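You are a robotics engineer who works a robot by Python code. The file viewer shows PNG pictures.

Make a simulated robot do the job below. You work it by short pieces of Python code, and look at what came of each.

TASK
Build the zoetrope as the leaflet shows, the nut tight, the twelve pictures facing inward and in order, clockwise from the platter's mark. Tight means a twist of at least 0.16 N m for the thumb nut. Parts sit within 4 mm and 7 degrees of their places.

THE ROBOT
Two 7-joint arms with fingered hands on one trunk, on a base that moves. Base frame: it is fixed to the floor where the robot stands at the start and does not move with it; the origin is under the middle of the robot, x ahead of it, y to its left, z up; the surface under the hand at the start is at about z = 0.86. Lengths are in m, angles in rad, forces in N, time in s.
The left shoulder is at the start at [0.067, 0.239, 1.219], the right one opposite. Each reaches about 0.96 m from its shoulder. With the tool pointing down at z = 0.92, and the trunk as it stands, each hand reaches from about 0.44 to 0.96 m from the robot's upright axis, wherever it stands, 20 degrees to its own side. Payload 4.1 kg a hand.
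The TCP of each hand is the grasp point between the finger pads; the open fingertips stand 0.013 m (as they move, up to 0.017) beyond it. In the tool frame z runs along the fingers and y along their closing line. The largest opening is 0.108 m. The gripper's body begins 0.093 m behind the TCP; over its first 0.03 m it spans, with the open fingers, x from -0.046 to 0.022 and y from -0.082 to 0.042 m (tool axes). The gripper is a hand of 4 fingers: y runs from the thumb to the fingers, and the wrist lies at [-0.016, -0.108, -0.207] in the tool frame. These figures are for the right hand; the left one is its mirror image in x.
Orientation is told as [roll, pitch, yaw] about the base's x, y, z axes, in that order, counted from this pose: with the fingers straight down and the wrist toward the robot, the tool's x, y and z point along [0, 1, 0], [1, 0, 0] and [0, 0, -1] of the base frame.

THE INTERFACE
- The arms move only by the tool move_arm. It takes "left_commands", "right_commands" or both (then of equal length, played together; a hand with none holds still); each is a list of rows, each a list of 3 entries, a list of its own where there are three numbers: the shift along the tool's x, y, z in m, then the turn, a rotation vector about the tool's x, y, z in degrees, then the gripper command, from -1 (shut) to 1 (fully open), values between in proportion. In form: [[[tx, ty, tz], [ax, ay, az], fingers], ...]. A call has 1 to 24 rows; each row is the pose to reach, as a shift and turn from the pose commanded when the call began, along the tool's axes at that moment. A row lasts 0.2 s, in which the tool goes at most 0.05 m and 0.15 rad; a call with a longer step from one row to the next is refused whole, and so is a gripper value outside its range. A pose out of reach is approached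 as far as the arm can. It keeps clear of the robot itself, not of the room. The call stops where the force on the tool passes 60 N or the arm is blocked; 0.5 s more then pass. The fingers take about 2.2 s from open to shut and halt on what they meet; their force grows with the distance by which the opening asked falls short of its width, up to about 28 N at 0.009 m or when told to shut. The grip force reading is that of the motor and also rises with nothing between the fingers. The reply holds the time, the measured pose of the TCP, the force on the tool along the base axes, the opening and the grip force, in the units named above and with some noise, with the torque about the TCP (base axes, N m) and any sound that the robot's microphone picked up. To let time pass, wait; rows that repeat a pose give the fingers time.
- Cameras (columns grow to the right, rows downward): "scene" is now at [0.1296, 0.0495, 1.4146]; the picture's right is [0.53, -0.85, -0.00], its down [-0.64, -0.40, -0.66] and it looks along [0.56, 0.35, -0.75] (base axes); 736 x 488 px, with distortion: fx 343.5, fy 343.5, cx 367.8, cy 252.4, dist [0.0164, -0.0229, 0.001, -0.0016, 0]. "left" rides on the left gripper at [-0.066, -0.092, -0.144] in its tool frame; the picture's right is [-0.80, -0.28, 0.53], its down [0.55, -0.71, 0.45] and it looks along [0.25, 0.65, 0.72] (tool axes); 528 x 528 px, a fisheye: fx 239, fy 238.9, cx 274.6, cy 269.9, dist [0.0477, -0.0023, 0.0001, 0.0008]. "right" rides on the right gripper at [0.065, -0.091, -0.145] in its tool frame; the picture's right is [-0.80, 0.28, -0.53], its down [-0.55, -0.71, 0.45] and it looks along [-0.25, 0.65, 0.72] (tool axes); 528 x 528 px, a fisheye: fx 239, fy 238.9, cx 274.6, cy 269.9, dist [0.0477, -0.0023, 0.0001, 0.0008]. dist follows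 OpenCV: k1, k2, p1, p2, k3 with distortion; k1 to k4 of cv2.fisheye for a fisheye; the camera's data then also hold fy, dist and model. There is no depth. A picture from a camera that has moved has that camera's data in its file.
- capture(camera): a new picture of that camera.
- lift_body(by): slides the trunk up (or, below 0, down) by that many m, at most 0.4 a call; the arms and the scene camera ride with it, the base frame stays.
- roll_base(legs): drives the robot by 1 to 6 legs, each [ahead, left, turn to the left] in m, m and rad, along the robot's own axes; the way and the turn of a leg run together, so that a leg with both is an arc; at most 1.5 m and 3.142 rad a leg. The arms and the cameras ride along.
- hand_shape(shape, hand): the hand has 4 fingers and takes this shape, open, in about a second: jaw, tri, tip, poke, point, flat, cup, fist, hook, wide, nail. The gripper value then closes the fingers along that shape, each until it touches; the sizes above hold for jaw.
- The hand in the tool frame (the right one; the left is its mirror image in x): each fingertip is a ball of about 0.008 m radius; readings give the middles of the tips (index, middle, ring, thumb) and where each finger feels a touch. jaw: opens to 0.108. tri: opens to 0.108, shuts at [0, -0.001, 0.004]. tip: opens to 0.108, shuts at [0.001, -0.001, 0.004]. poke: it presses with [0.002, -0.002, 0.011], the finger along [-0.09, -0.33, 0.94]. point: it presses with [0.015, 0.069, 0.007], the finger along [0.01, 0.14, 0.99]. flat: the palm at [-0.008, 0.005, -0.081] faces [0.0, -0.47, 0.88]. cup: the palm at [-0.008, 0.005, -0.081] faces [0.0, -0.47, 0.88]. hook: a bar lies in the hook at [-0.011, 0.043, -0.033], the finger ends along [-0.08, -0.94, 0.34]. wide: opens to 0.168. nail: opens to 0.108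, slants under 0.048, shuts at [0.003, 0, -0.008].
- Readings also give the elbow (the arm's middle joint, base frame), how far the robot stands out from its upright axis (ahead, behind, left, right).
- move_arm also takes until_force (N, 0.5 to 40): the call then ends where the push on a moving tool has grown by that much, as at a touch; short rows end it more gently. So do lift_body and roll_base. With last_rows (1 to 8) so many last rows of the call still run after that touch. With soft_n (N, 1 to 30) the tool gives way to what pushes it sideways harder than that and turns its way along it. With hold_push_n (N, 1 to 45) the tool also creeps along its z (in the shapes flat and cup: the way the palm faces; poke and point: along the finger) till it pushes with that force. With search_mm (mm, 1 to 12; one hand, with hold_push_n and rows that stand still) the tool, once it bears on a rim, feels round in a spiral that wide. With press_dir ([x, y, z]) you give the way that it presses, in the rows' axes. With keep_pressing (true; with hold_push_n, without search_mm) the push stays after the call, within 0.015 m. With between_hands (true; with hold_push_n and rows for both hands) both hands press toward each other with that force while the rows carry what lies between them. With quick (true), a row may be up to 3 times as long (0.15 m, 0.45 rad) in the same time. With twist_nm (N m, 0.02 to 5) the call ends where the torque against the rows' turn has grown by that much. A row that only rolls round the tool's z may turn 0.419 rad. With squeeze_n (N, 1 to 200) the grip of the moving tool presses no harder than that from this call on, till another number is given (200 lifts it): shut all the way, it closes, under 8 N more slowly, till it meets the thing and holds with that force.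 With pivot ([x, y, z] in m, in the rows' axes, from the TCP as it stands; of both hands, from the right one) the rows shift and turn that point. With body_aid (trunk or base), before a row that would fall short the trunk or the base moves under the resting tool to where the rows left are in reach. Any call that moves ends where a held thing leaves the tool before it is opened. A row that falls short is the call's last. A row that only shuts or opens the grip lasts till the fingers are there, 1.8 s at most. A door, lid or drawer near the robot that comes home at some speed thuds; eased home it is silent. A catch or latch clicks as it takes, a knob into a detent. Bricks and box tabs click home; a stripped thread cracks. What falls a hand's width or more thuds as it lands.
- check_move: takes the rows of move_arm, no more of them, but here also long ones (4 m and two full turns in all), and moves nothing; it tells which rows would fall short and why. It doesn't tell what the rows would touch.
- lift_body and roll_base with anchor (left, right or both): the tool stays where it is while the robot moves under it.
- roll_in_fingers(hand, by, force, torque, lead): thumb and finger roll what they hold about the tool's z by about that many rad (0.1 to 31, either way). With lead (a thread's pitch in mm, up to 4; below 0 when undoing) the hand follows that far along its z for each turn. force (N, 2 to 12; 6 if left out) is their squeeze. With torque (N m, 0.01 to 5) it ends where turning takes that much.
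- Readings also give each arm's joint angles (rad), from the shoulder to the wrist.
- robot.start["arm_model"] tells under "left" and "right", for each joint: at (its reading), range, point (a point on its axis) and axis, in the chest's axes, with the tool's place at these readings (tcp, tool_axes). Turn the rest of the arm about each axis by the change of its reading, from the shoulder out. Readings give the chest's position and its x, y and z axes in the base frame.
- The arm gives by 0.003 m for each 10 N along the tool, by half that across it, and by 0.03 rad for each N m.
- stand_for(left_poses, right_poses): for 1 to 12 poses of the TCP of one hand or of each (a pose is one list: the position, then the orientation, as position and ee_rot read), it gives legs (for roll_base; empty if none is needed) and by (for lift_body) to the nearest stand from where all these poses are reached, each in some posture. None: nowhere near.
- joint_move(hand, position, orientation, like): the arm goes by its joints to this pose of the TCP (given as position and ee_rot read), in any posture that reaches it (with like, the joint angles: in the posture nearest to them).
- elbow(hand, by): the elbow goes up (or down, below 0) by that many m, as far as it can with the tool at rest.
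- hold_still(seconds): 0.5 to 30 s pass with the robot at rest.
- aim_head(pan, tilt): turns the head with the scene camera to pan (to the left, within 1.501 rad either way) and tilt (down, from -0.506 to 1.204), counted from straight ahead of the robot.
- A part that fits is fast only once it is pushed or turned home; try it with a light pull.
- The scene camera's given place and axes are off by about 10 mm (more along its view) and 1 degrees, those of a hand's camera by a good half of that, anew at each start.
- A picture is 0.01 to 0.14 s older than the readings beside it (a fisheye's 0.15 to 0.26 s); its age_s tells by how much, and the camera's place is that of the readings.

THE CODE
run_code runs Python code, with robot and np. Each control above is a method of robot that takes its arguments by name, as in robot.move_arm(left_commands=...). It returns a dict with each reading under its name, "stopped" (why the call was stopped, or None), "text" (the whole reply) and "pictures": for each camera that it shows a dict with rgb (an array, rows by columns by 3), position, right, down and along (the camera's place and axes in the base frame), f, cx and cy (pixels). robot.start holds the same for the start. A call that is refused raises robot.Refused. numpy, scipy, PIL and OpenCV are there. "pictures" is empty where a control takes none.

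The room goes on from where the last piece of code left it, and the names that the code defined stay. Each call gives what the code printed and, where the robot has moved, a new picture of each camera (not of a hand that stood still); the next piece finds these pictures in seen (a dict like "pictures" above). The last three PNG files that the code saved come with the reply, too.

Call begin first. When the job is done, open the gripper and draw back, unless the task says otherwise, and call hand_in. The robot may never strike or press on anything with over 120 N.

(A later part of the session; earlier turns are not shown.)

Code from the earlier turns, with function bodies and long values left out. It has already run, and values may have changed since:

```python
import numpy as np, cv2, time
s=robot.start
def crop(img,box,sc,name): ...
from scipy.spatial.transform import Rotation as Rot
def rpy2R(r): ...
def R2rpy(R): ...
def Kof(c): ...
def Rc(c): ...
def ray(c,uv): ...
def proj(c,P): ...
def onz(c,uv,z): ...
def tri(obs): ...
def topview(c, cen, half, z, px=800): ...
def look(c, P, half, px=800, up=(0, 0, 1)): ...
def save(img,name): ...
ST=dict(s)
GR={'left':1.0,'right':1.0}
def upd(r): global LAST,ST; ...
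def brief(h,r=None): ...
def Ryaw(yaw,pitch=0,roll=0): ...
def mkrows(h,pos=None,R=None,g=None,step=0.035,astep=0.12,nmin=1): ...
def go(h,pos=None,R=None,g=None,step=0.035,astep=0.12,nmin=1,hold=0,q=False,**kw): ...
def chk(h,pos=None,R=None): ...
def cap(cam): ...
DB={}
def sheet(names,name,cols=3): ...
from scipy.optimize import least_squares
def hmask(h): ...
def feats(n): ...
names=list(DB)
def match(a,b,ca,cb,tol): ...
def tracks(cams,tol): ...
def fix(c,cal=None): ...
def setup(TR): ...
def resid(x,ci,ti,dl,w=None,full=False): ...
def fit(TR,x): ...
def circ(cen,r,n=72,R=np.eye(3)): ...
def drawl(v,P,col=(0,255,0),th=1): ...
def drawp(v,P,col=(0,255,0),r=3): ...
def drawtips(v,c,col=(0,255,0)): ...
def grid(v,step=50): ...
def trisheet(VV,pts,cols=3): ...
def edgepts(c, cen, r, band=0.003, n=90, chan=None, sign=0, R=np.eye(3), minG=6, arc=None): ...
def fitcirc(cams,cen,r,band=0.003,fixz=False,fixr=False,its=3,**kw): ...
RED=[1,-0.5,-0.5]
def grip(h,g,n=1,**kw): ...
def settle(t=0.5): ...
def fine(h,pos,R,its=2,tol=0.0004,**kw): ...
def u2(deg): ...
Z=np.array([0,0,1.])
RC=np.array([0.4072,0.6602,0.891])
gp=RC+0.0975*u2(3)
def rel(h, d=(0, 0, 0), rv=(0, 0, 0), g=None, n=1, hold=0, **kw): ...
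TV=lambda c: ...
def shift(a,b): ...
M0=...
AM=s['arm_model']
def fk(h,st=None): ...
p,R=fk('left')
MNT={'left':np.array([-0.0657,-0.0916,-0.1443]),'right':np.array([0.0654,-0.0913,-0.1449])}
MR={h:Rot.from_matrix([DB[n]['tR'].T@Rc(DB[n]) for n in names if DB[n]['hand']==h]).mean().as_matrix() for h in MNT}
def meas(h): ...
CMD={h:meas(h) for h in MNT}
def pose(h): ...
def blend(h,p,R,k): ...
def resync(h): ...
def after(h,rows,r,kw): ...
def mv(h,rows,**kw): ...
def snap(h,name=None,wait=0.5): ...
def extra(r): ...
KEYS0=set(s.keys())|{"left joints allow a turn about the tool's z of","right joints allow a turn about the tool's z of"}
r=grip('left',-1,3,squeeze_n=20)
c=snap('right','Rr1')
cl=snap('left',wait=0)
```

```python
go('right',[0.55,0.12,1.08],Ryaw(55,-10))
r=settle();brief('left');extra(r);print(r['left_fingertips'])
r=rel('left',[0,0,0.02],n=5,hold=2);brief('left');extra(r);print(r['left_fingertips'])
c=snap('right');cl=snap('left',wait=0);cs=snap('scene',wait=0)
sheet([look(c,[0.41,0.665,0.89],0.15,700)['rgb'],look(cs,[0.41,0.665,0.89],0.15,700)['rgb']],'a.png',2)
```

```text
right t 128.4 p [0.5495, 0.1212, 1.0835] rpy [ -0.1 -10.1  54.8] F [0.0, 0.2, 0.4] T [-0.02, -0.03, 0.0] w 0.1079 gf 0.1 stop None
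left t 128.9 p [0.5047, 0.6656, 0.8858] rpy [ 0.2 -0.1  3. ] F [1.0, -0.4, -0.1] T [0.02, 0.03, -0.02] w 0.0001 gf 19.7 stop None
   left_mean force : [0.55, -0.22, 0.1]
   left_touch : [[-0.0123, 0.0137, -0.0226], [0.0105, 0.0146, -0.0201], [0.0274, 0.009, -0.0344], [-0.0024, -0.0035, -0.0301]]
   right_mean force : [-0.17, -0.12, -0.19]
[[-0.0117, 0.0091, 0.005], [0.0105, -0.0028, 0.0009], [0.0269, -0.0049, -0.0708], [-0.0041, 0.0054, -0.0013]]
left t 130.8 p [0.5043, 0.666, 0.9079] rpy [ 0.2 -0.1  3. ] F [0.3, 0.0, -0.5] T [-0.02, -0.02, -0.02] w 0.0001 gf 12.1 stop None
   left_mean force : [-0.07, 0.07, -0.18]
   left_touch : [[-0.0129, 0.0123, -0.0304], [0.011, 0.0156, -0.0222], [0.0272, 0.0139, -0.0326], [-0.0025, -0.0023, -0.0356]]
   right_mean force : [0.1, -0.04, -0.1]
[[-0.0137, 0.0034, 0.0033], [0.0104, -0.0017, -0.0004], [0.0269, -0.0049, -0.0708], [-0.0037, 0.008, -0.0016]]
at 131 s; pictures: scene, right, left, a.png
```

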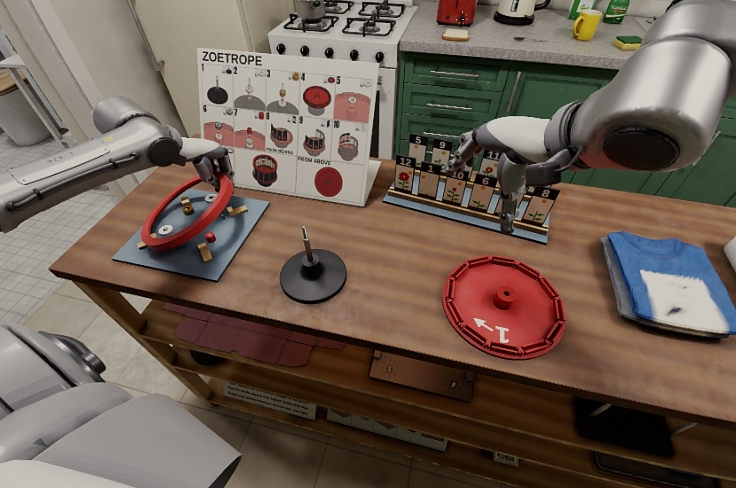

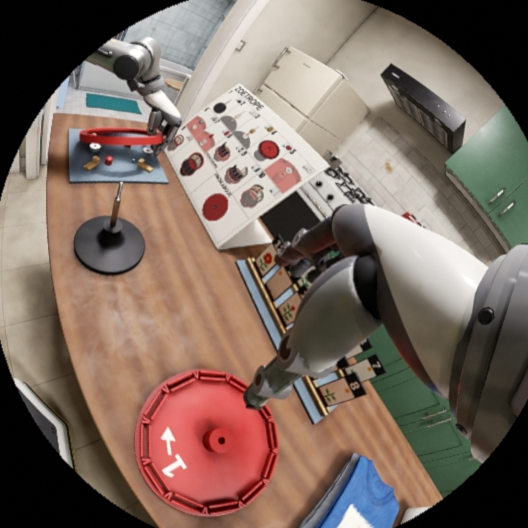

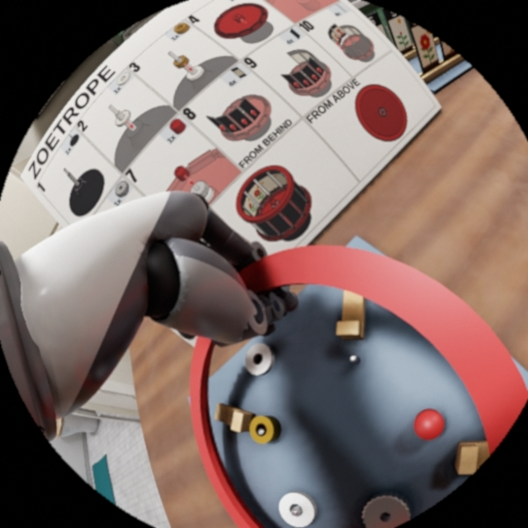

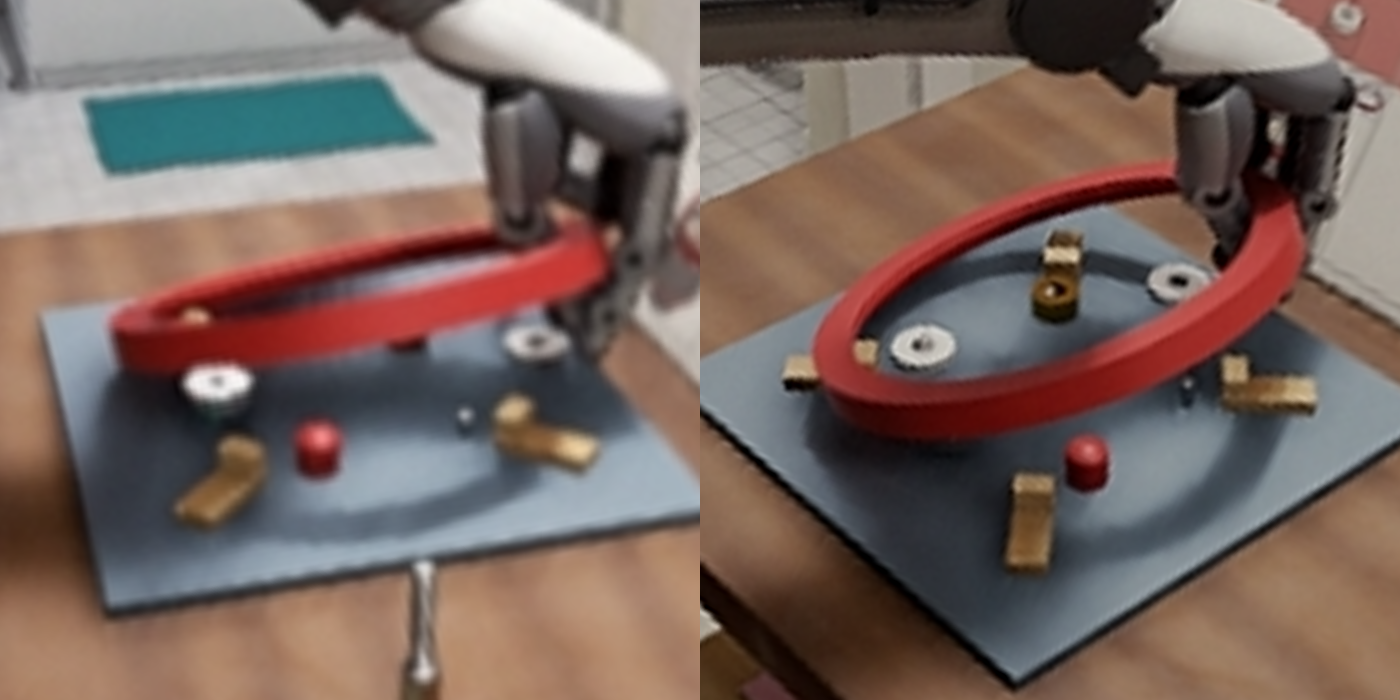

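```python
r=rel('left',[0,0,0.025],n=6,hold=2);brief('left');extra(r);print(r['left_fingertips'])
c=snap('right');cl=snap('left',wait=0);cs=snap('scene',wait=0)
sheet([look(c,[0.41,0.665,0.91],0.15,700)['rgb'],look(cs,[0.41,0.665,0.91],0.15,700)['rgb']],'a.png',2)
```

```text
left t 133.6 p [0.5027, 0.6669, 0.9319] rpy [-0.2  0.2  2.8] F [-0.8, 1.6, 0.0] T [0.0, -0.04, -0.03] w 0.0001 gf 19.9 stop None
   left_mean force : [-0.98, 0.58, -0.91]
   left_touch : [None, [0.0131, 0.0179, -0.0234], [0.0273, 0.0122, -0.0335], [-0.0032, -0.003, -0.0355]]
   right_mean force : [-0.13, -0.02, -0.09]
[[-0.0121, 0.0094, 0.0052], [0.011, -0.0025, 0.001], [0.0269, -0.0049, -0.0708], [-0.004, 0.0074, -0.0012]]
at 134 s; pictures: scene, left, a.png
```

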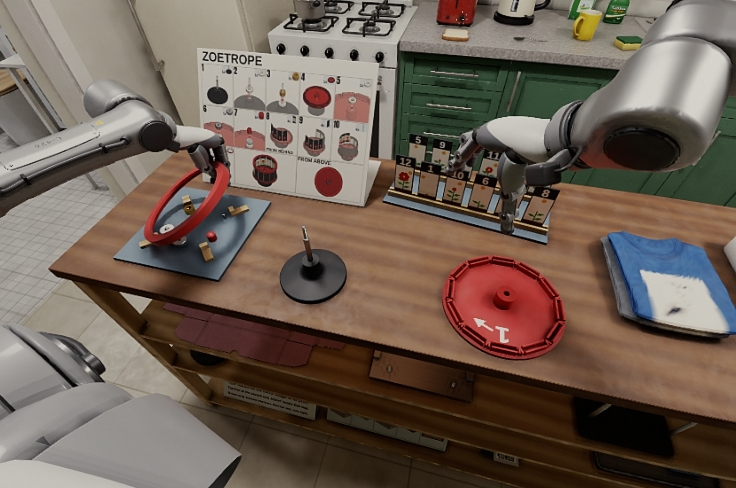

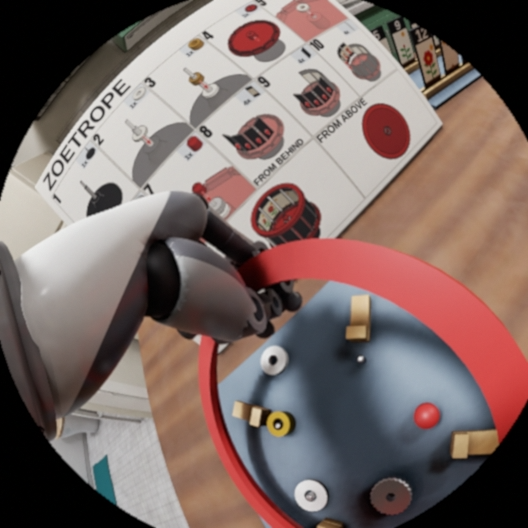

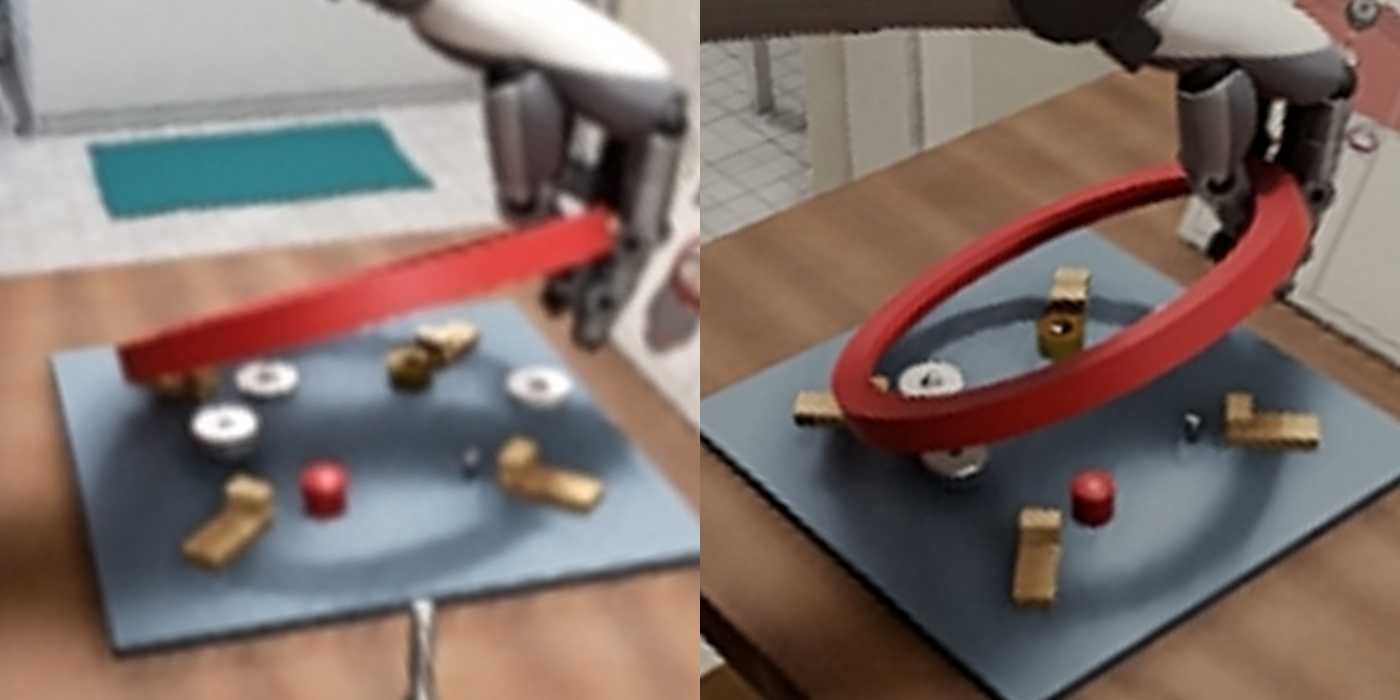

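```python
r=rel('left',[0,0,-0.045],n=12,until_force=6);brief('left')
cl=snap('left');im1=cl['rgb']
for g in [-0.9,-0.8,-0.7,-0.6,-0.5,-0.3]:
    r=grip('left',g,2);print(g,r['left_gripper_width'],r['left_gripper_force'],r.get('left_touch'),[ (k,v) for k,v in r.items() if 'sound' in k or 'hear' in k])
c=snap('right');cl=snap('left',wait=0);cs=snap('scene',wait=0)
sheet([im1,look(c,[0.41,0.665,0.89],0.15,528)['rgb'],look(cs,[0.41,0.665,0.89],0.15,528)['rgb']],'a.png',3)
```

```text
left t 137.0 p [0.5041, 0.6646, 0.8852] rpy [0.  0.5 2.9] F [0.2, -0.9, 0.4] T [0.02, -0.07, -0.01] w 0.0001 gf 17.7 stop None
-0.9 0.0072 6.5 [[-0.0086, 0.0079, -0.0052], None, None, [-0.0003, -0.0088, -0.0148]] []
-0.8 0.01 0.0 None []
-0.7 0.0159 0.0 None []
-0.6 0.0213 0.0 None []
-0.5 0.0261 0.1 None []
-0.3 0.0366 0.0 None []
at 144 s; pictures: scene, left, a.png
```

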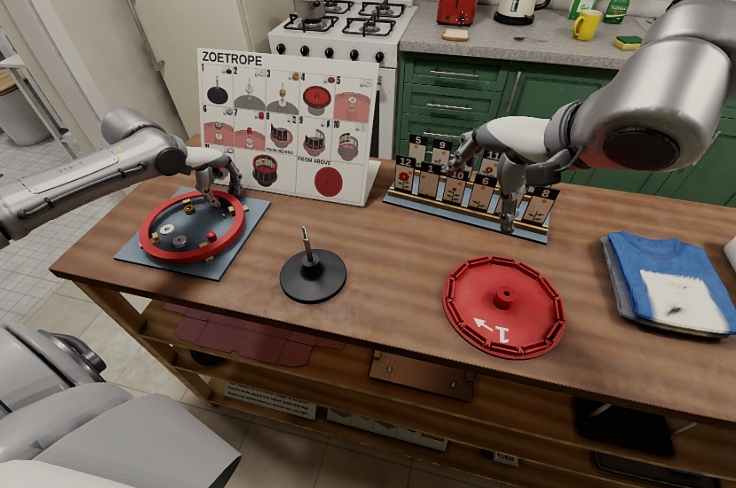

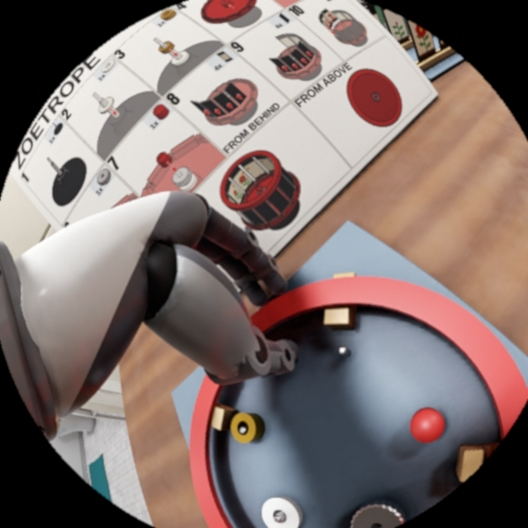

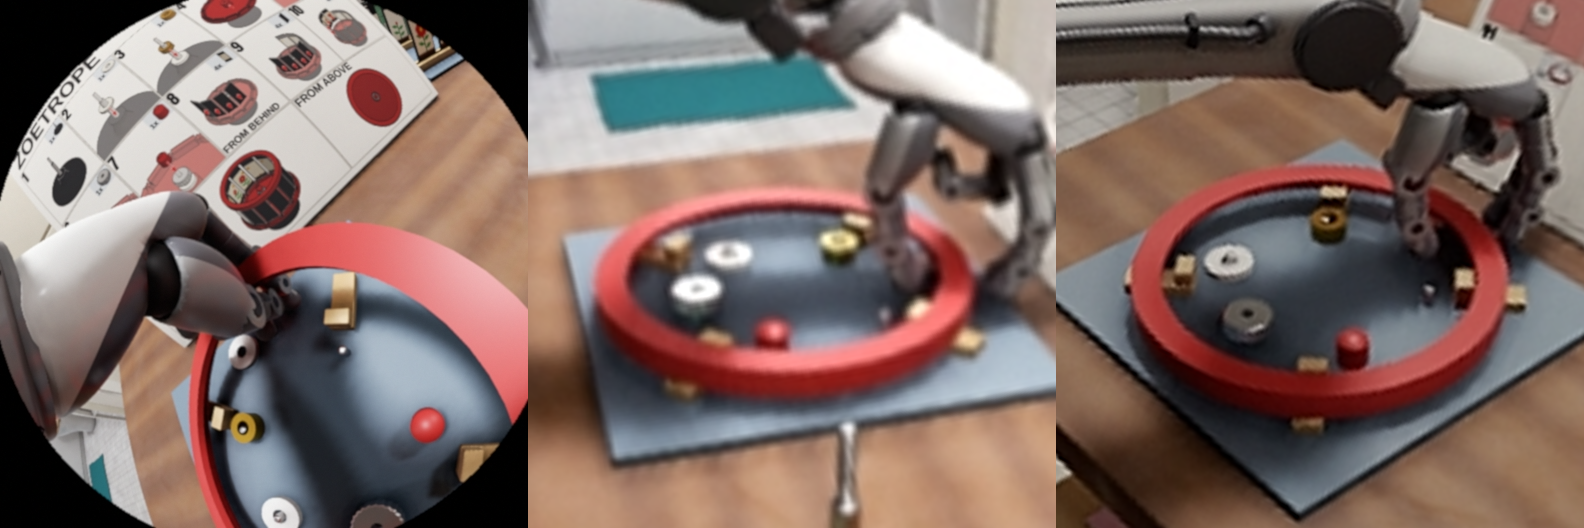

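```python
r=rel('left',[0,0,0.006],n=2);cl=snap('left');print(cl['tp'])
xo=fitcirc([cl],RC,0.1064,0.006,chan=RED,sign=-1,fixz=True,arc=(-120,-5))
xi=fitcirc([cl],RC,0.088,0.006,chan=RED,sign=1,fixz=True,fixr=True,arc=(-120,-5))
xo=fitcirc([cl],RC,0.1064,0.006,chan=RED,sign=-1,fixz=True,fixr=True,arc=(-120,-5))
print('rel',cl['tR'].T@(xo[:3]-cl['tp']))
v=look(cl,[0.46,0.64,0.89],0.08,700,up=-cl['down']);drawl(v,circ(xo[:3],0.1064));drawl(v,circ(xo[:3],0.088));drawtips(v,cl);save(v,'a.png')
```

```text
[0.5048 0.6657 0.8933]
circ [0.4077 0.6608 0.891  0.1071] n 69 med 0.04
circ [0.4083 0.6598 0.891  0.088 ] n 80 med 0.13
circ [0.4082 0.6602 0.891  0.1064] n 69 med 0.07
rel [-0.0004 -0.0967  0.0029]
at 145 s; pictures: scene, left, a.png
```

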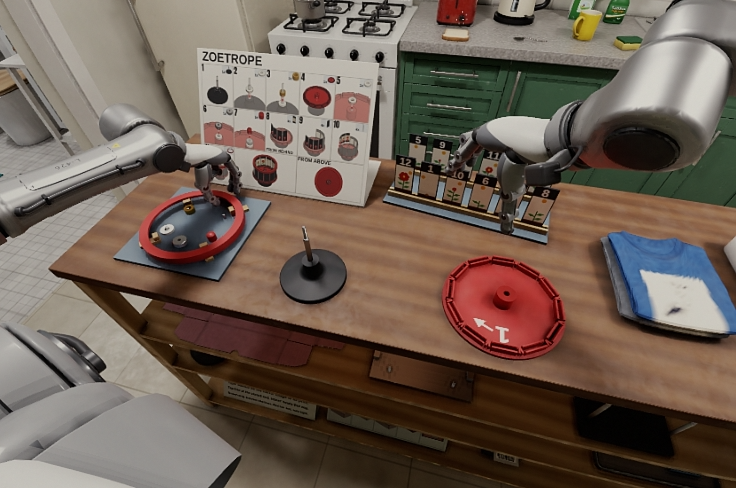

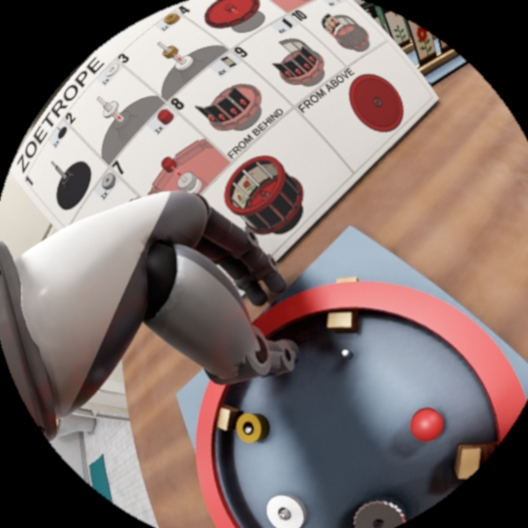

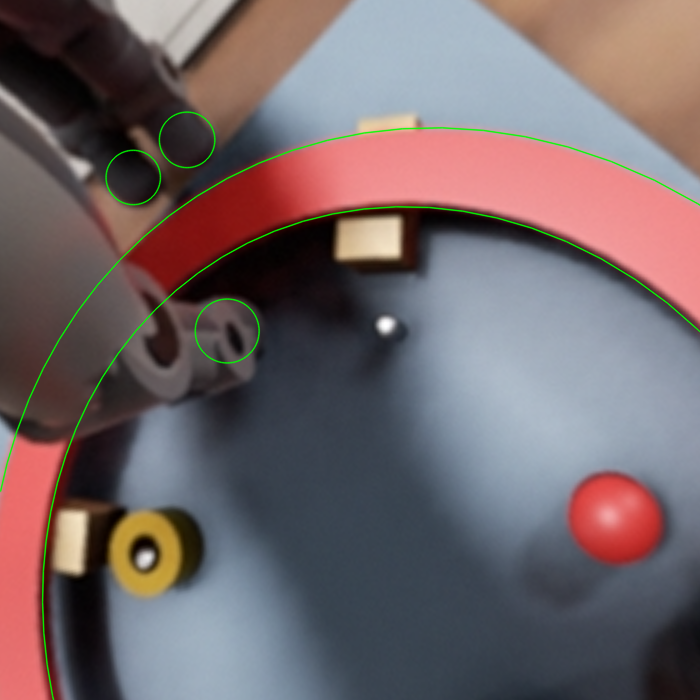

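```python
def rep(h,r=None):
    r=r or LAST; brief(h,r)
    for k,v in r.items():
        if k not in KEYS0 and not k.startswith('right' if h=='left' else 'left'): print('  ',k,':',v)
    print('   tips',r[h+'_fingertips'])
rel('left',[0,0,-0.002])
for g in [-0.6,-0.7,-0.78]:
    r=grip('left',g,3,squeeze_n=16);rep('left')
```

```text
left t 147.6 p [0.5048, 0.665, 0.8905] rpy [-0.1  0.5  2.9] F [0.0, 0.2, -0.4] T [-0.01, -0.02, -0.01] w 0.0219 gf 0.0 stop None
   left_mean force : [0.12, -0.18, -0.1]
   tips [[-0.0088, 0.0179, 0.0041], [0.0087, 0.0183, 0.0038], [0.0262, -0.0077, -0.0606], [0.0013, -0.0192, 0.0028]]
left t 148.9 p [0.5048, 0.665, 0.8905] rpy [-0.1  0.5  2.9] F [0.2, -0.4, -0.6] T [-0.01, -0.01, 0.01] w 0.0137 gf 0.0 stop None
   left_mean force : [0.34, 0.03, 0.06]
   tips [[-0.0091, 0.0168, 0.005], [0.0083, 0.0162, 0.0042], [0.0262, -0.0077, -0.0606], [0.0008, -0.0182, 0.0045]]
left t 150.0 p [0.5048, 0.6651, 0.8904] rpy [-0.1  0.5  2.9] F [0.2, -0.6, -0.5] T [0.01, 0.03, 0.0] w 0.0121 gf 5.5 stop None
   left_mean force : [-0.09, 0.02, 0.26]
   left_touch : [[-0.0088, 0.0082, 0.004], [0.0083, 0.0072, 0.0041], None, [-0.0002, -0.0076, 0.0032]]
   tips [[-0.0097, 0.0142, 0.004], [0.009, 0.0139, 0.0037], [0.0266, -0.008, -0.0651], [0.0005, -0.0146, 0.0032]]
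at 150 s; pictures: scene, left
```

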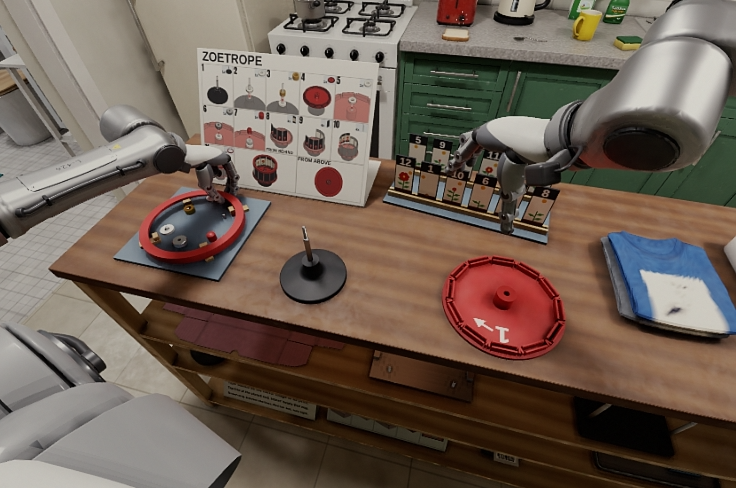

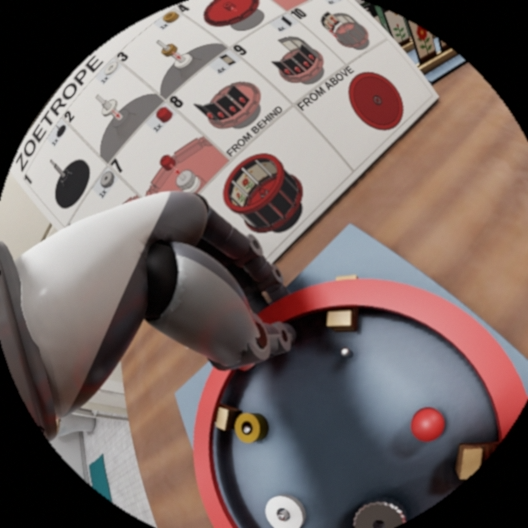

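```python
r=grip('left',-1,3,squeeze_n=16);rep('left')
r=rel('left',[0,0,0.012],n=4,hold=3);rep('left')
c=snap('right');cl=snap('left',wait=0);cs=snap('scene',wait=0)
sheet([look(c,[0.41,0.665,0.89],0.15,600)['rgb'],look(cs,[0.41,0.665,0.89],0.15,600)['rgb']],'a.png',2)
```

```text
left t 151.1 p [0.5048, 0.665, 0.8904] rpy [-0.1  0.5  2.9] F [0.7, 0.2, 0.2] T [-0.02, -0.03, 0.05] w 0.0115 gf 15.8 stop None
   left_mean force : [0.12, -0.02, 0.07]
   left_touch : [[-0.0089, 0.0079, 0.0039], [0.0094, 0.008, 0.0038], None, [-0.0001, -0.0078, 0.003]]
   tips [[-0.0096, 0.0132, 0.0037], [0.0098, 0.0133, 0.0037], [0.026, -0.0042, -0.0702], [0.0001, -0.0128, 0.0022]]
left t 153.0 p [0.5033, 0.6659, 0.9025] rpy [-0.1  0.3  3. ] F [0.6, 0.0, -0.7] T [0.03, -0.05, -0.02] w 0.0115 gf 16.1 stop None
   left_mean force : [0.15, 0.08, -0.55]
   left_touch : [[-0.0092, 0.0078, 0.0045], [0.0085, 0.008, 0.0036], None, [-0.0002, -0.0066, 0.0022]]
   tips [[-0.0096, 0.0132, 0.0037], [0.0098, 0.0133, 0.0037], [0.026, -0.0042, -0.0702], [0.0001, -0.0128, 0.0022]]
at 154 s; pictures: scene, left, a.png
```

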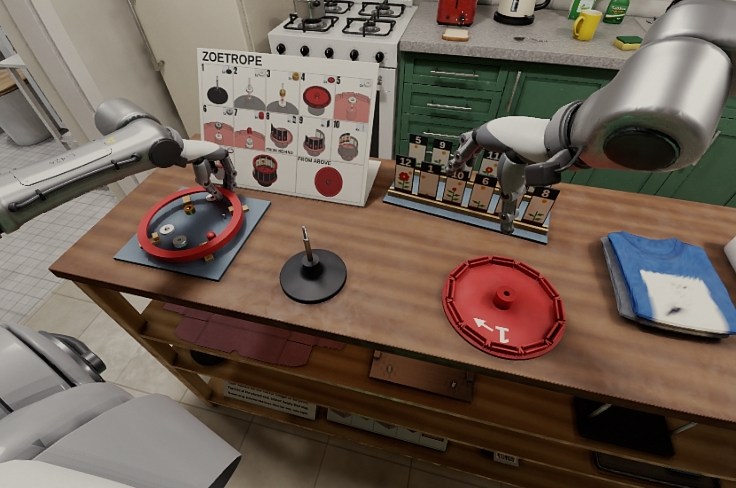

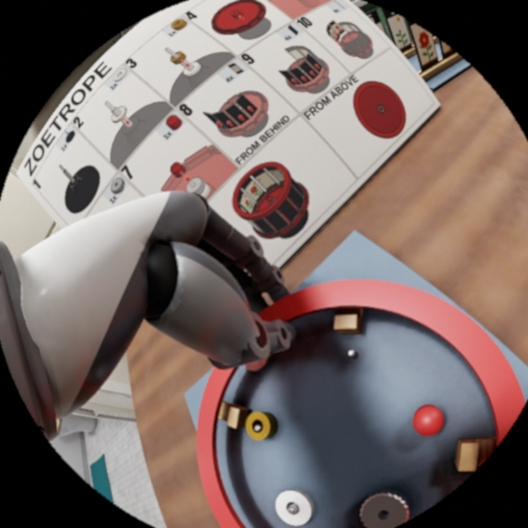

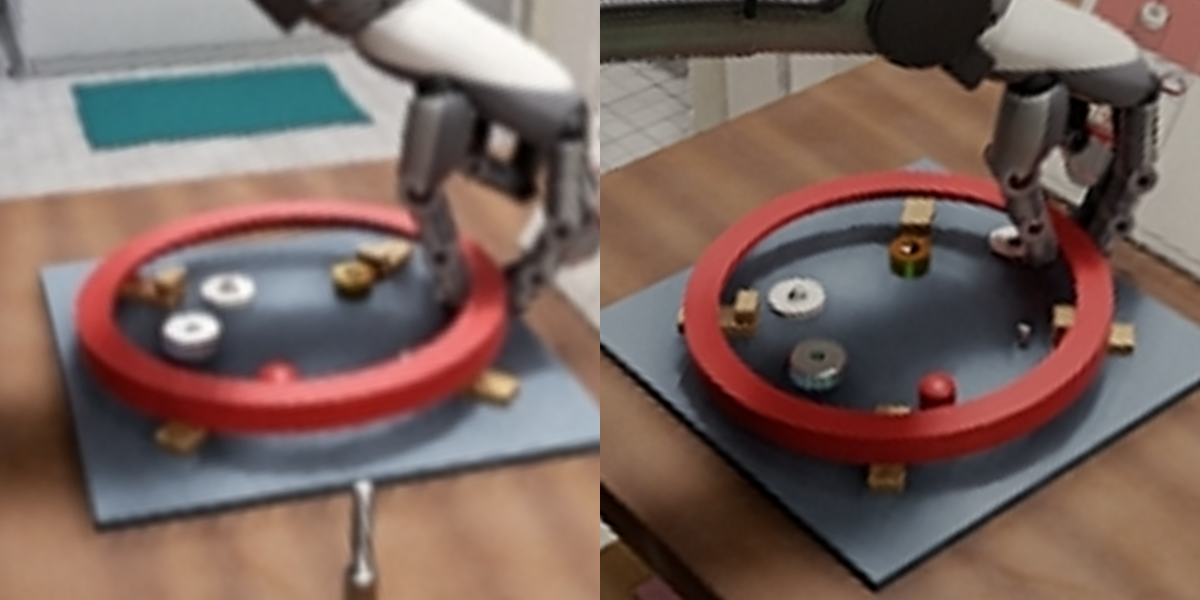

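```python
def fit3d(obs,cen,nrm,its=3,band=0.005,fixc=None):
    # obs: list of (cam, radius, dz, kwargs); fits centre and normal of coaxial circles
    x=np.r_[cen,0,0].astype(float); nrm=np.array(nrm,float); B=Rot.align_vectors([nrm],[[0,0,1]])[0].as_matrix()
    Rof=lambda x:B@Rot.from_rotvec([x[3],x[4],0]).as_matrix()
    for it in range(its):
        R=Rof(x);E=[]
        for c,r,dz,kw in obs:
            e=edgepts(c,x[:3]+dz*R[:,2],r,band if it==0 else band*0.6,R=R,**kw)
            if len(e)>2:E.append((c,r,dz,ray(c,e)))
        def f(y):
            R=Rof(y);o=[]
            for c,r,dz,d in E:
                q=y[:3]+dz*R[:,2];P=c['position']+d*((q-c['position'])@R[:,2]/(d@R[:,2]))[:,None]
                o.append((np.linalg.norm(P-q,axis=1)-r)*1000)
            return np.concatenate(o)
        o=least_squares(f,x,loss='cauchy',f_scale=0.4,x_scale=[.001]*3+[.01]*2);x=o.x
    R=Rof(x);print('fit3d',x[:3].round(4),'normal',R[:,2].round(3),'n',len(o.fun),'med',np.median(np.abs(o.fun)).round(2));return x[:3],R
r=rel('left',[0,0,0.03],n=6,hold=2);rep('left')
for i in range(2):
    cl=snap('left',wait=1.0);cs=snap('scene',wait=0);c=snap('right',wait=0)
    cen=cl['tp']+cl['tR']@[0,-0.0967,0.002]
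    kw=dict(chan=RED)
    P,Rr=fit3d([(cl,0.1068,0,dict(kw,sign=-1,arc=(-110,-15))),(cl,0.1068,0,dict(kw,sign=-1,arc=(60,130))),(cl,0.0885,0,dict(kw,sign=1,arc=(75,130)))],cen,Z,band=0.007)
v=look(cs,cen,0.15,600);drawl(v,circ(P,0.1068,R=Rr));v2=look(c,cen,0.15,600);drawl(v2,circ(P,0.1068,R=Rr))
sheet([v2['rgb'],v['rgb']],'a.png',2)
```

```text
left t 155.6 p [0.5033, 0.6652, 0.9313] rpy [-0.1  0.3  3. ] F [-0.1, 0.7, -0.8] T [-0.01, -0.07, 0.0] w 0.0116 gf 16.1 stop None
   left_mean force : [-0.04, -0.11, -0.92]
   left_touch : [[-0.0087, 0.0087, 0.0038], [0.0086, 0.0084, 0.0046], None, [-0.0004, -0.008, 0.0015]]
   tips [[-0.0096, 0.0132, 0.0037], [0.0092, 0.0129, 0.004], [0.026, -0.0042, -0.0702], [0.0001, -0.0128, 0.0022]]
fit3d [0.4087 0.6526 0.9209] normal [-0.055 -0.129  0.99 ] n 209 med 0.24
fit3d [0.4088 0.6528 0.9211] normal [-0.053 -0.127  0.99 ] n 208 med 0.24
at 158 s; pictures: scene, left, a.png
```

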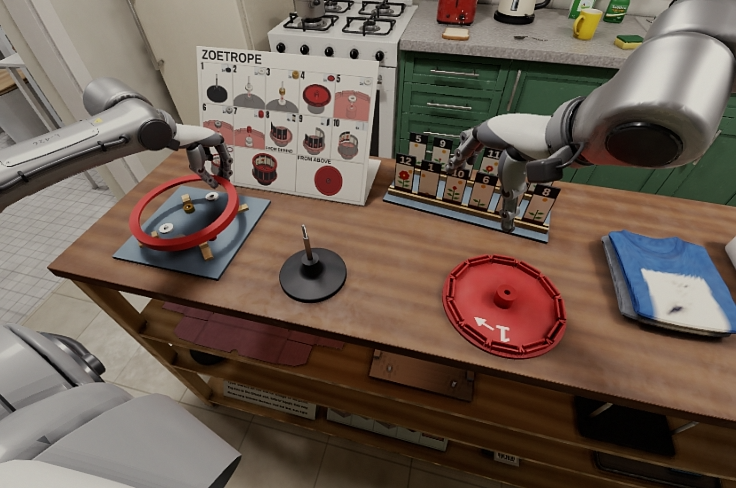

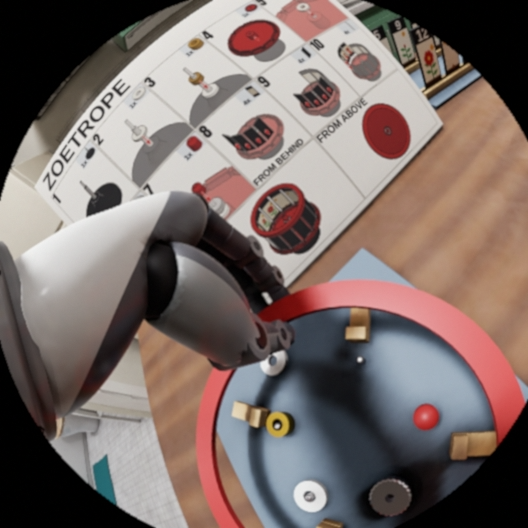

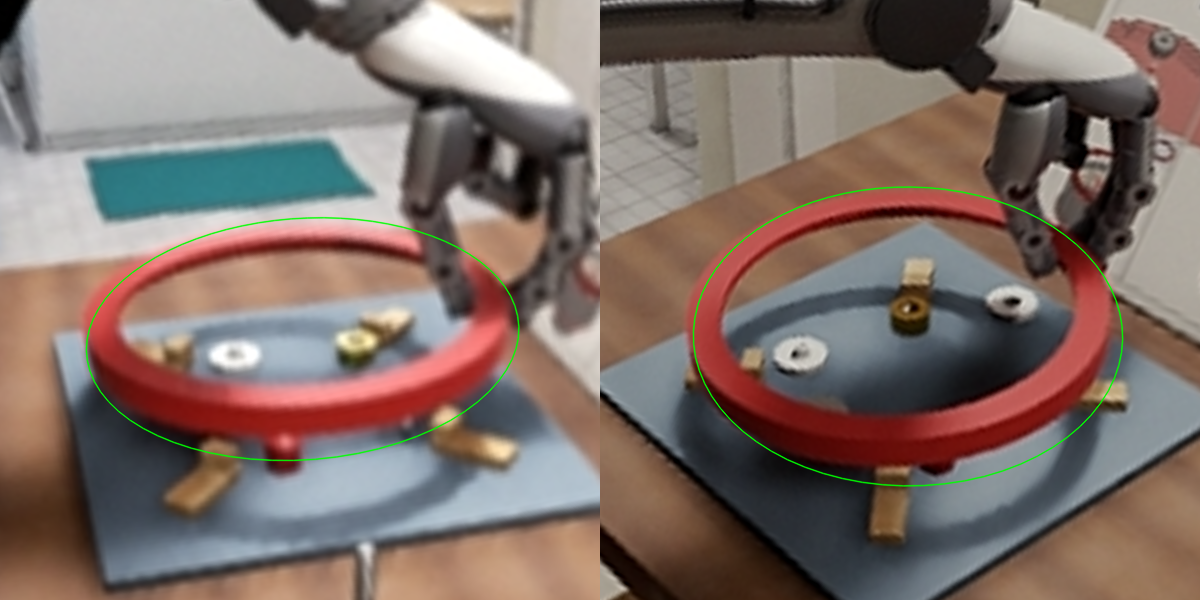

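```python
go('right',[0.56,-0.14,1.02],Ryaw(40,0))
p,R=pose('left')
go('left',[p[0],p[1],1.06],Ryaw(3),step=0.015)
PK=np.array([0.596,0.256,0.875]); tgt=PK+0.0967*u2(-35)
go('left',[tgt[0],tgt[1],1.06],Ryaw(-35),step=0.02,astep=0.04);rep('left')
go('left',[tgt[0],tgt[1],0.925],Ryaw(-35),step=0.015,until_force=4);rep('left')
cl=snap('left');cs=snap('scene',wait=0);c=snap('right',wait=0)
cen=cl['tp']+cl['tR']@[0,-0.0967,0.002]
v=look(cs,cen,0.18,700);drawl(v,circ(cen,0.1068));drawl(v,circ([cen[0],cen[1],0.86],0.1068),(0,255,255));v2=look(c,cen,0.18,700);drawl(v2,circ(cen,0.1068));drawl(v2,circ([cen[0],cen[1],0.86],0.1068),(0,255,255))
sheet([v2['rgb'],v['rgb']],'a.png',2)
```

```text
right t 159.7 p [0.5625, -0.1378, 1.0203] rpy [ 0.4 -0.1 40.1] F [0.0, 0.0, -1.0] T [0.0, -0.03, 0.01] w 0.1079 gf 0.1 stop None
left t 162.0 p [0.5057, 0.6658, 1.0602] rpy [-0.1  0.3  3. ] F [-0.2, 0.3, -0.6] T [0.01, -0.05, 0.02] w 0.0114 gf 16.1 stop None
left t 168.9 p [0.6729, 0.1999, 1.0588] rpy [  0.    0.1 -35.1] F [0.0, -0.2, -1.2] T [-0.04, -0.06, 0.02] w 0.0118 gf 15.6 stop None
left t 168.9 p [0.6729, 0.1999, 1.0588] rpy [  0.    0.1 -35.1] F [0.0, -0.2, -1.2] T [-0.04, -0.06, 0.02] w 0.0118 gf 15.6 stop None
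   left_touch : [[-0.0078, 0.0076, 0.005], [0.0073, 0.0082, 0.004], None, [-0.0001, -0.0076, 0.0024]]
   tips [[-0.0096, 0.0132, 0.0037], [0.0092, 0.0129, 0.004], [0.026, -0.0042, -0.0702], [-0.0004, -0.0138, 0.0018]]
left t 174.8 p [0.6747, 0.2004, 0.9244] rpy [  0.    0.1 -35.1] F [-0.1, -0.8, -0.3] T [-0.04, -0.04, 0.0] w 0.0113 gf 16.4 stop None
left t 174.8 p [0.6747, 0.2004, 0.9244] rpy [  0.    0.1 -35.1] F [-0.1, -0.8, -0.3] T [-0.04, -0.04, 0.0] w 0.0113 gf 16.4 stop None
   left_touch : [[-0.0089, 0.0079, 0.0051], [0.0077, 0.0074, 0.0039], None, [0.0001, -0.0089, 0.0023]]
   tips [[-0.0102, 0.0133, 0.0041], [0.0092, 0.0129, 0.004], [0.026, -0.0042, -0.0702], [-0.0001, -0.0131, 0.0033]]
at 175 s; pictures: scene, right, left, a.png
```

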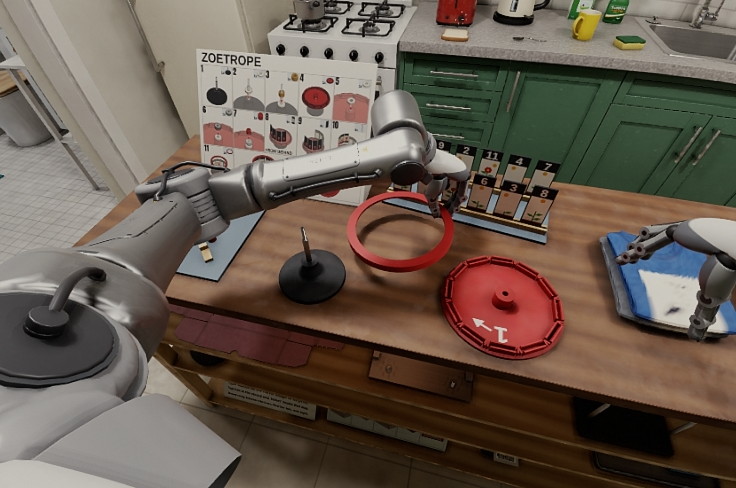

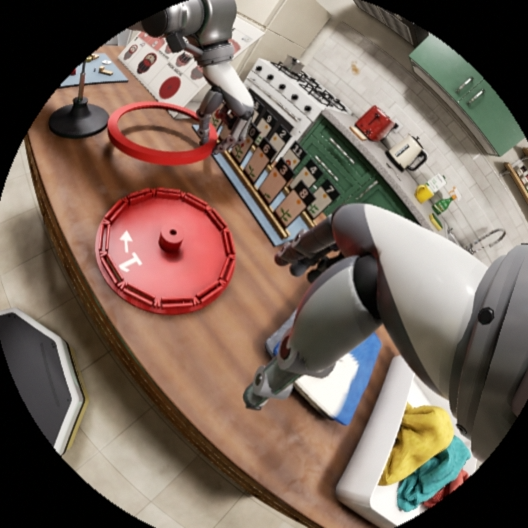

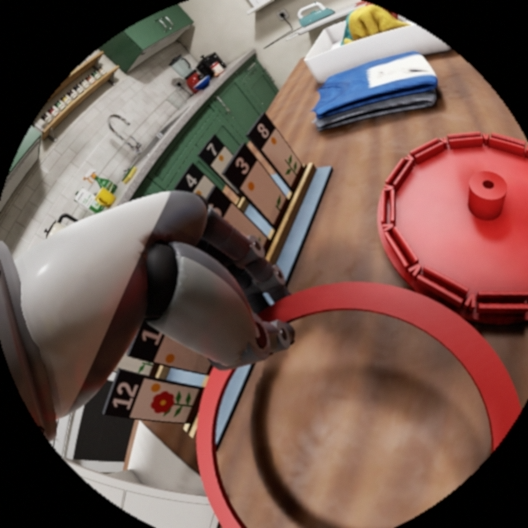

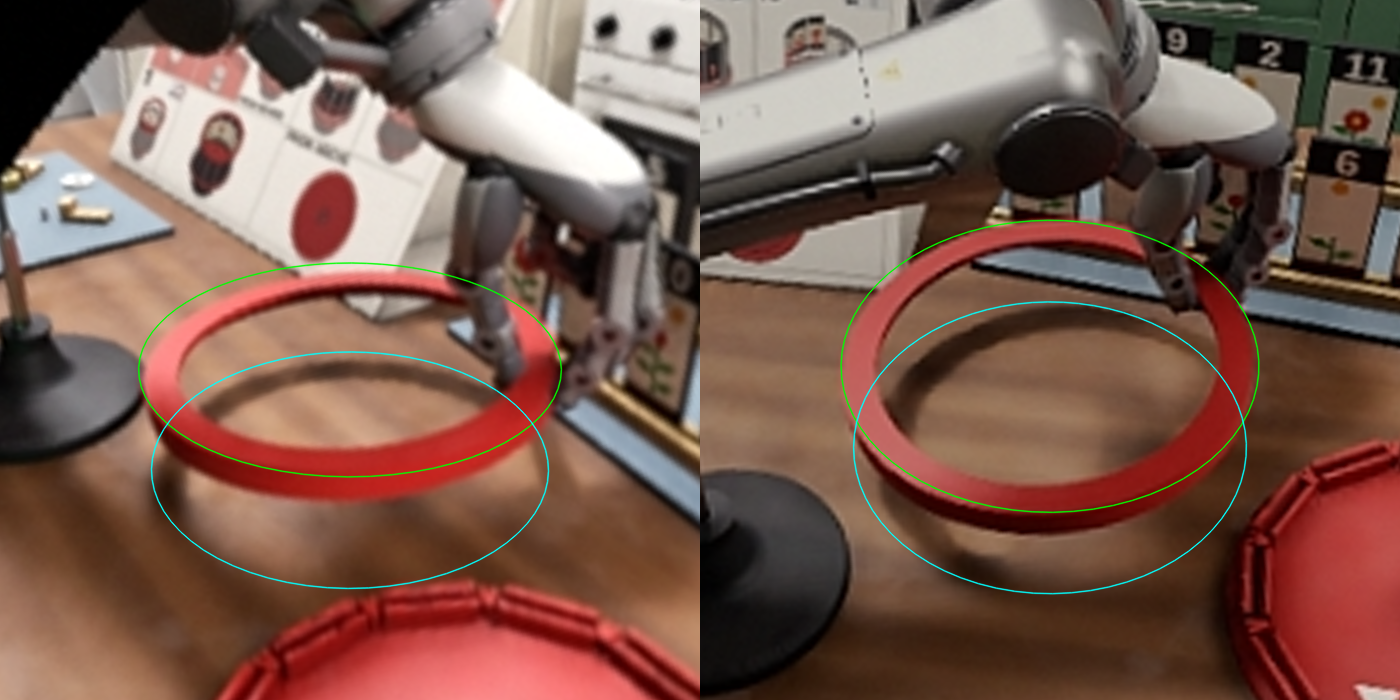

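```python
p,R=pose('left')
go('left',[p[0],p[1],0.872],step=0.004,until_force=3);rep('left')
for g in [-0.7,-0.4]: r=grip('left',g,2)
rep('left')
rel('left',[0,0,0.12],n=6);brief('left')
cl=snap('left','Lring');xo=fitcirc([cl],[0.596,0.256,0.875],0.1064,0.008,chan=RED,sign=-1,fixz=True)
```

```text
left t 178.9 p [0.6746, 0.1999, 0.8737] rpy [  0.    0.1 -35.1] F [1.0, -0.5, 0.4] T [0.01, 0.0, 0.0] w 0.0114 gf 16.1 stop stopped in row 14 (left hand): the force on the tool changed by as much as was asked; the commanded pose now lies on the row's line, as far along as the tool got
left t 178.9 p [0.6746, 0.1999, 0.8737] rpy [  0.    0.1 -35.1] F [1.0, -0.5, 0.4] T [0.01, 0.0, 0.0] w 0.0114 gf 16.1 stop stopped in row 14 (left hand): the force on the tool changed by as much as was asked; the commanded pose now lies on the row's line, as far along as the tool got
   left_touch : [[-0.0082, 0.0077, 0.0041], [0.0078, 0.0083, 0.0033], None, [0.0, -0.0073, 0.0028]]
   stopped in row 14 (left hand) : the force on the tool changed by as much as was asked; the commanded pose now lies on the row's line, as far along as the tool got
   tips [[-0.0102, 0.0133, 0.0041], [0.0092, 0.0137, 0.0043], [0.026, -0.0042, -0.0702], [-0.0001, -0.0131, 0.0033]]
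left t 180.7 p [0.6744, 0.2001, 0.8735] rpy [  0.    0.1 -35.1] F [0.2, 0.5, -0.5] T [-0.03, 0.02, 0.0] w 0.0319 gf 0.0 stop None
   left_mean force : [0.07, -0.26, 0.34]
   tips [[-0.0095, 0.0237, 0.0047], [0.0086, 0.0238, 0.0044], [0.0277, -0.008, -0.0599], [0.0014, -0.0237, 0.0029]]
left t 182.4 p [0.6757, 0.2011, 0.994] rpy [  0.    0.1 -35.1] F [0.1, 0.3, -0.6] T [-0.03, 0.02, -0.01] w 0.0319 gf 0.0 stop None
circ [0.5974 0.2591 0.875  0.107 ] n 59 med 0.07
at 183 s; pictures: scene, left
```

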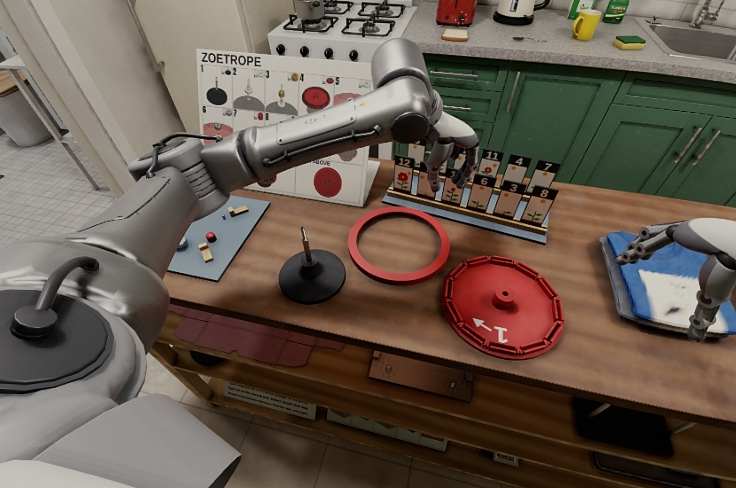

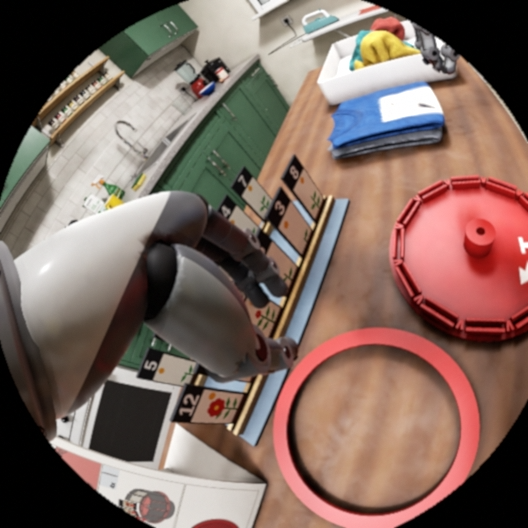

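```python
go('left',[0.60,0.28,1.07],Ryaw(-25))
go('left',[0.46,0.66,1.06],Ryaw(10))
upd(robot.hand_shape(shape='nail',hand='left'));GR['left']=1;grip('left',-0.25,2);rep('left')
go('left',[0.49,0.79,0.92],Ryaw(15),step=0.025)
c1=snap('left','T1')
for nm,P in [('A',[0.3691,0.7115,0.8715]),('B',[0.4957,0.7105,0.8715])]:
    x=fitcirc([c1],P,0.0145,0.004,sign=-1,fixz=True);fitcirc([c1],x[:3],0.005,0.002,sign=1,fixz=True)
sheet([topview(c1,[0.3691,0.7115],0.03,0.8715,500),topview(c1,[0.4957,0.7105],0.03,0.8715,500)],'a.png',2)
```

```text
left t 184.1 p [0.5999, 0.2808, 1.0702] rpy [  0.2  -0.4 -24.9] F [-0.3, 0.8, 0.4] T [-0.01, 0.01, -0.01] w 0.0319 gf 0.0 stop None
left t 187.5 p [0.4614, 0.6596, 1.0605] rpy [ 0.   0.1 10.1] F [-0.5, -0.2, 0.3] T [-0.02, 0.01, 0.01] w 0.0319 gf 0.1 stop None
left t 190.9 p [0.4615, 0.6596, 1.0605] rpy [ 0.   0.1 10.1] F [-0.2, 0.2, -0.2] T [-0.01, -0.01, 0.0] w 0.0412 gf 0.0 stop None
   left_mean force : [-0.13, -0.07, 0.22]
   tips [[-0.0007, 0.0279, -0.0077], [0.0105, -0.0032, -0.051], [0.0277, -0.008, -0.0599], [0.0013, -0.0292, -0.0089]]
left t 192.9 p [0.4904, 0.7911, 0.9218] rpy [ 0.3 -0.1 14.8] F [0.9, 0.6, -0.9] T [-0.04, 0.0, -0.02] w 0.0404 gf 0.1 stop None
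circ [0.3714 0.7107 0.8715 0.0142] n 90 med 0.03
circ [0.3715 0.7104 0.8715 0.0051] n 90 med 0.08
circ [0.4975 0.7087 0.8715 0.0141] n 90 med 0.07
circ [0.4975 0.7087 0.8715 0.0048] n 90 med 0.06
at 193 s; pictures: scene, left, a.png
```

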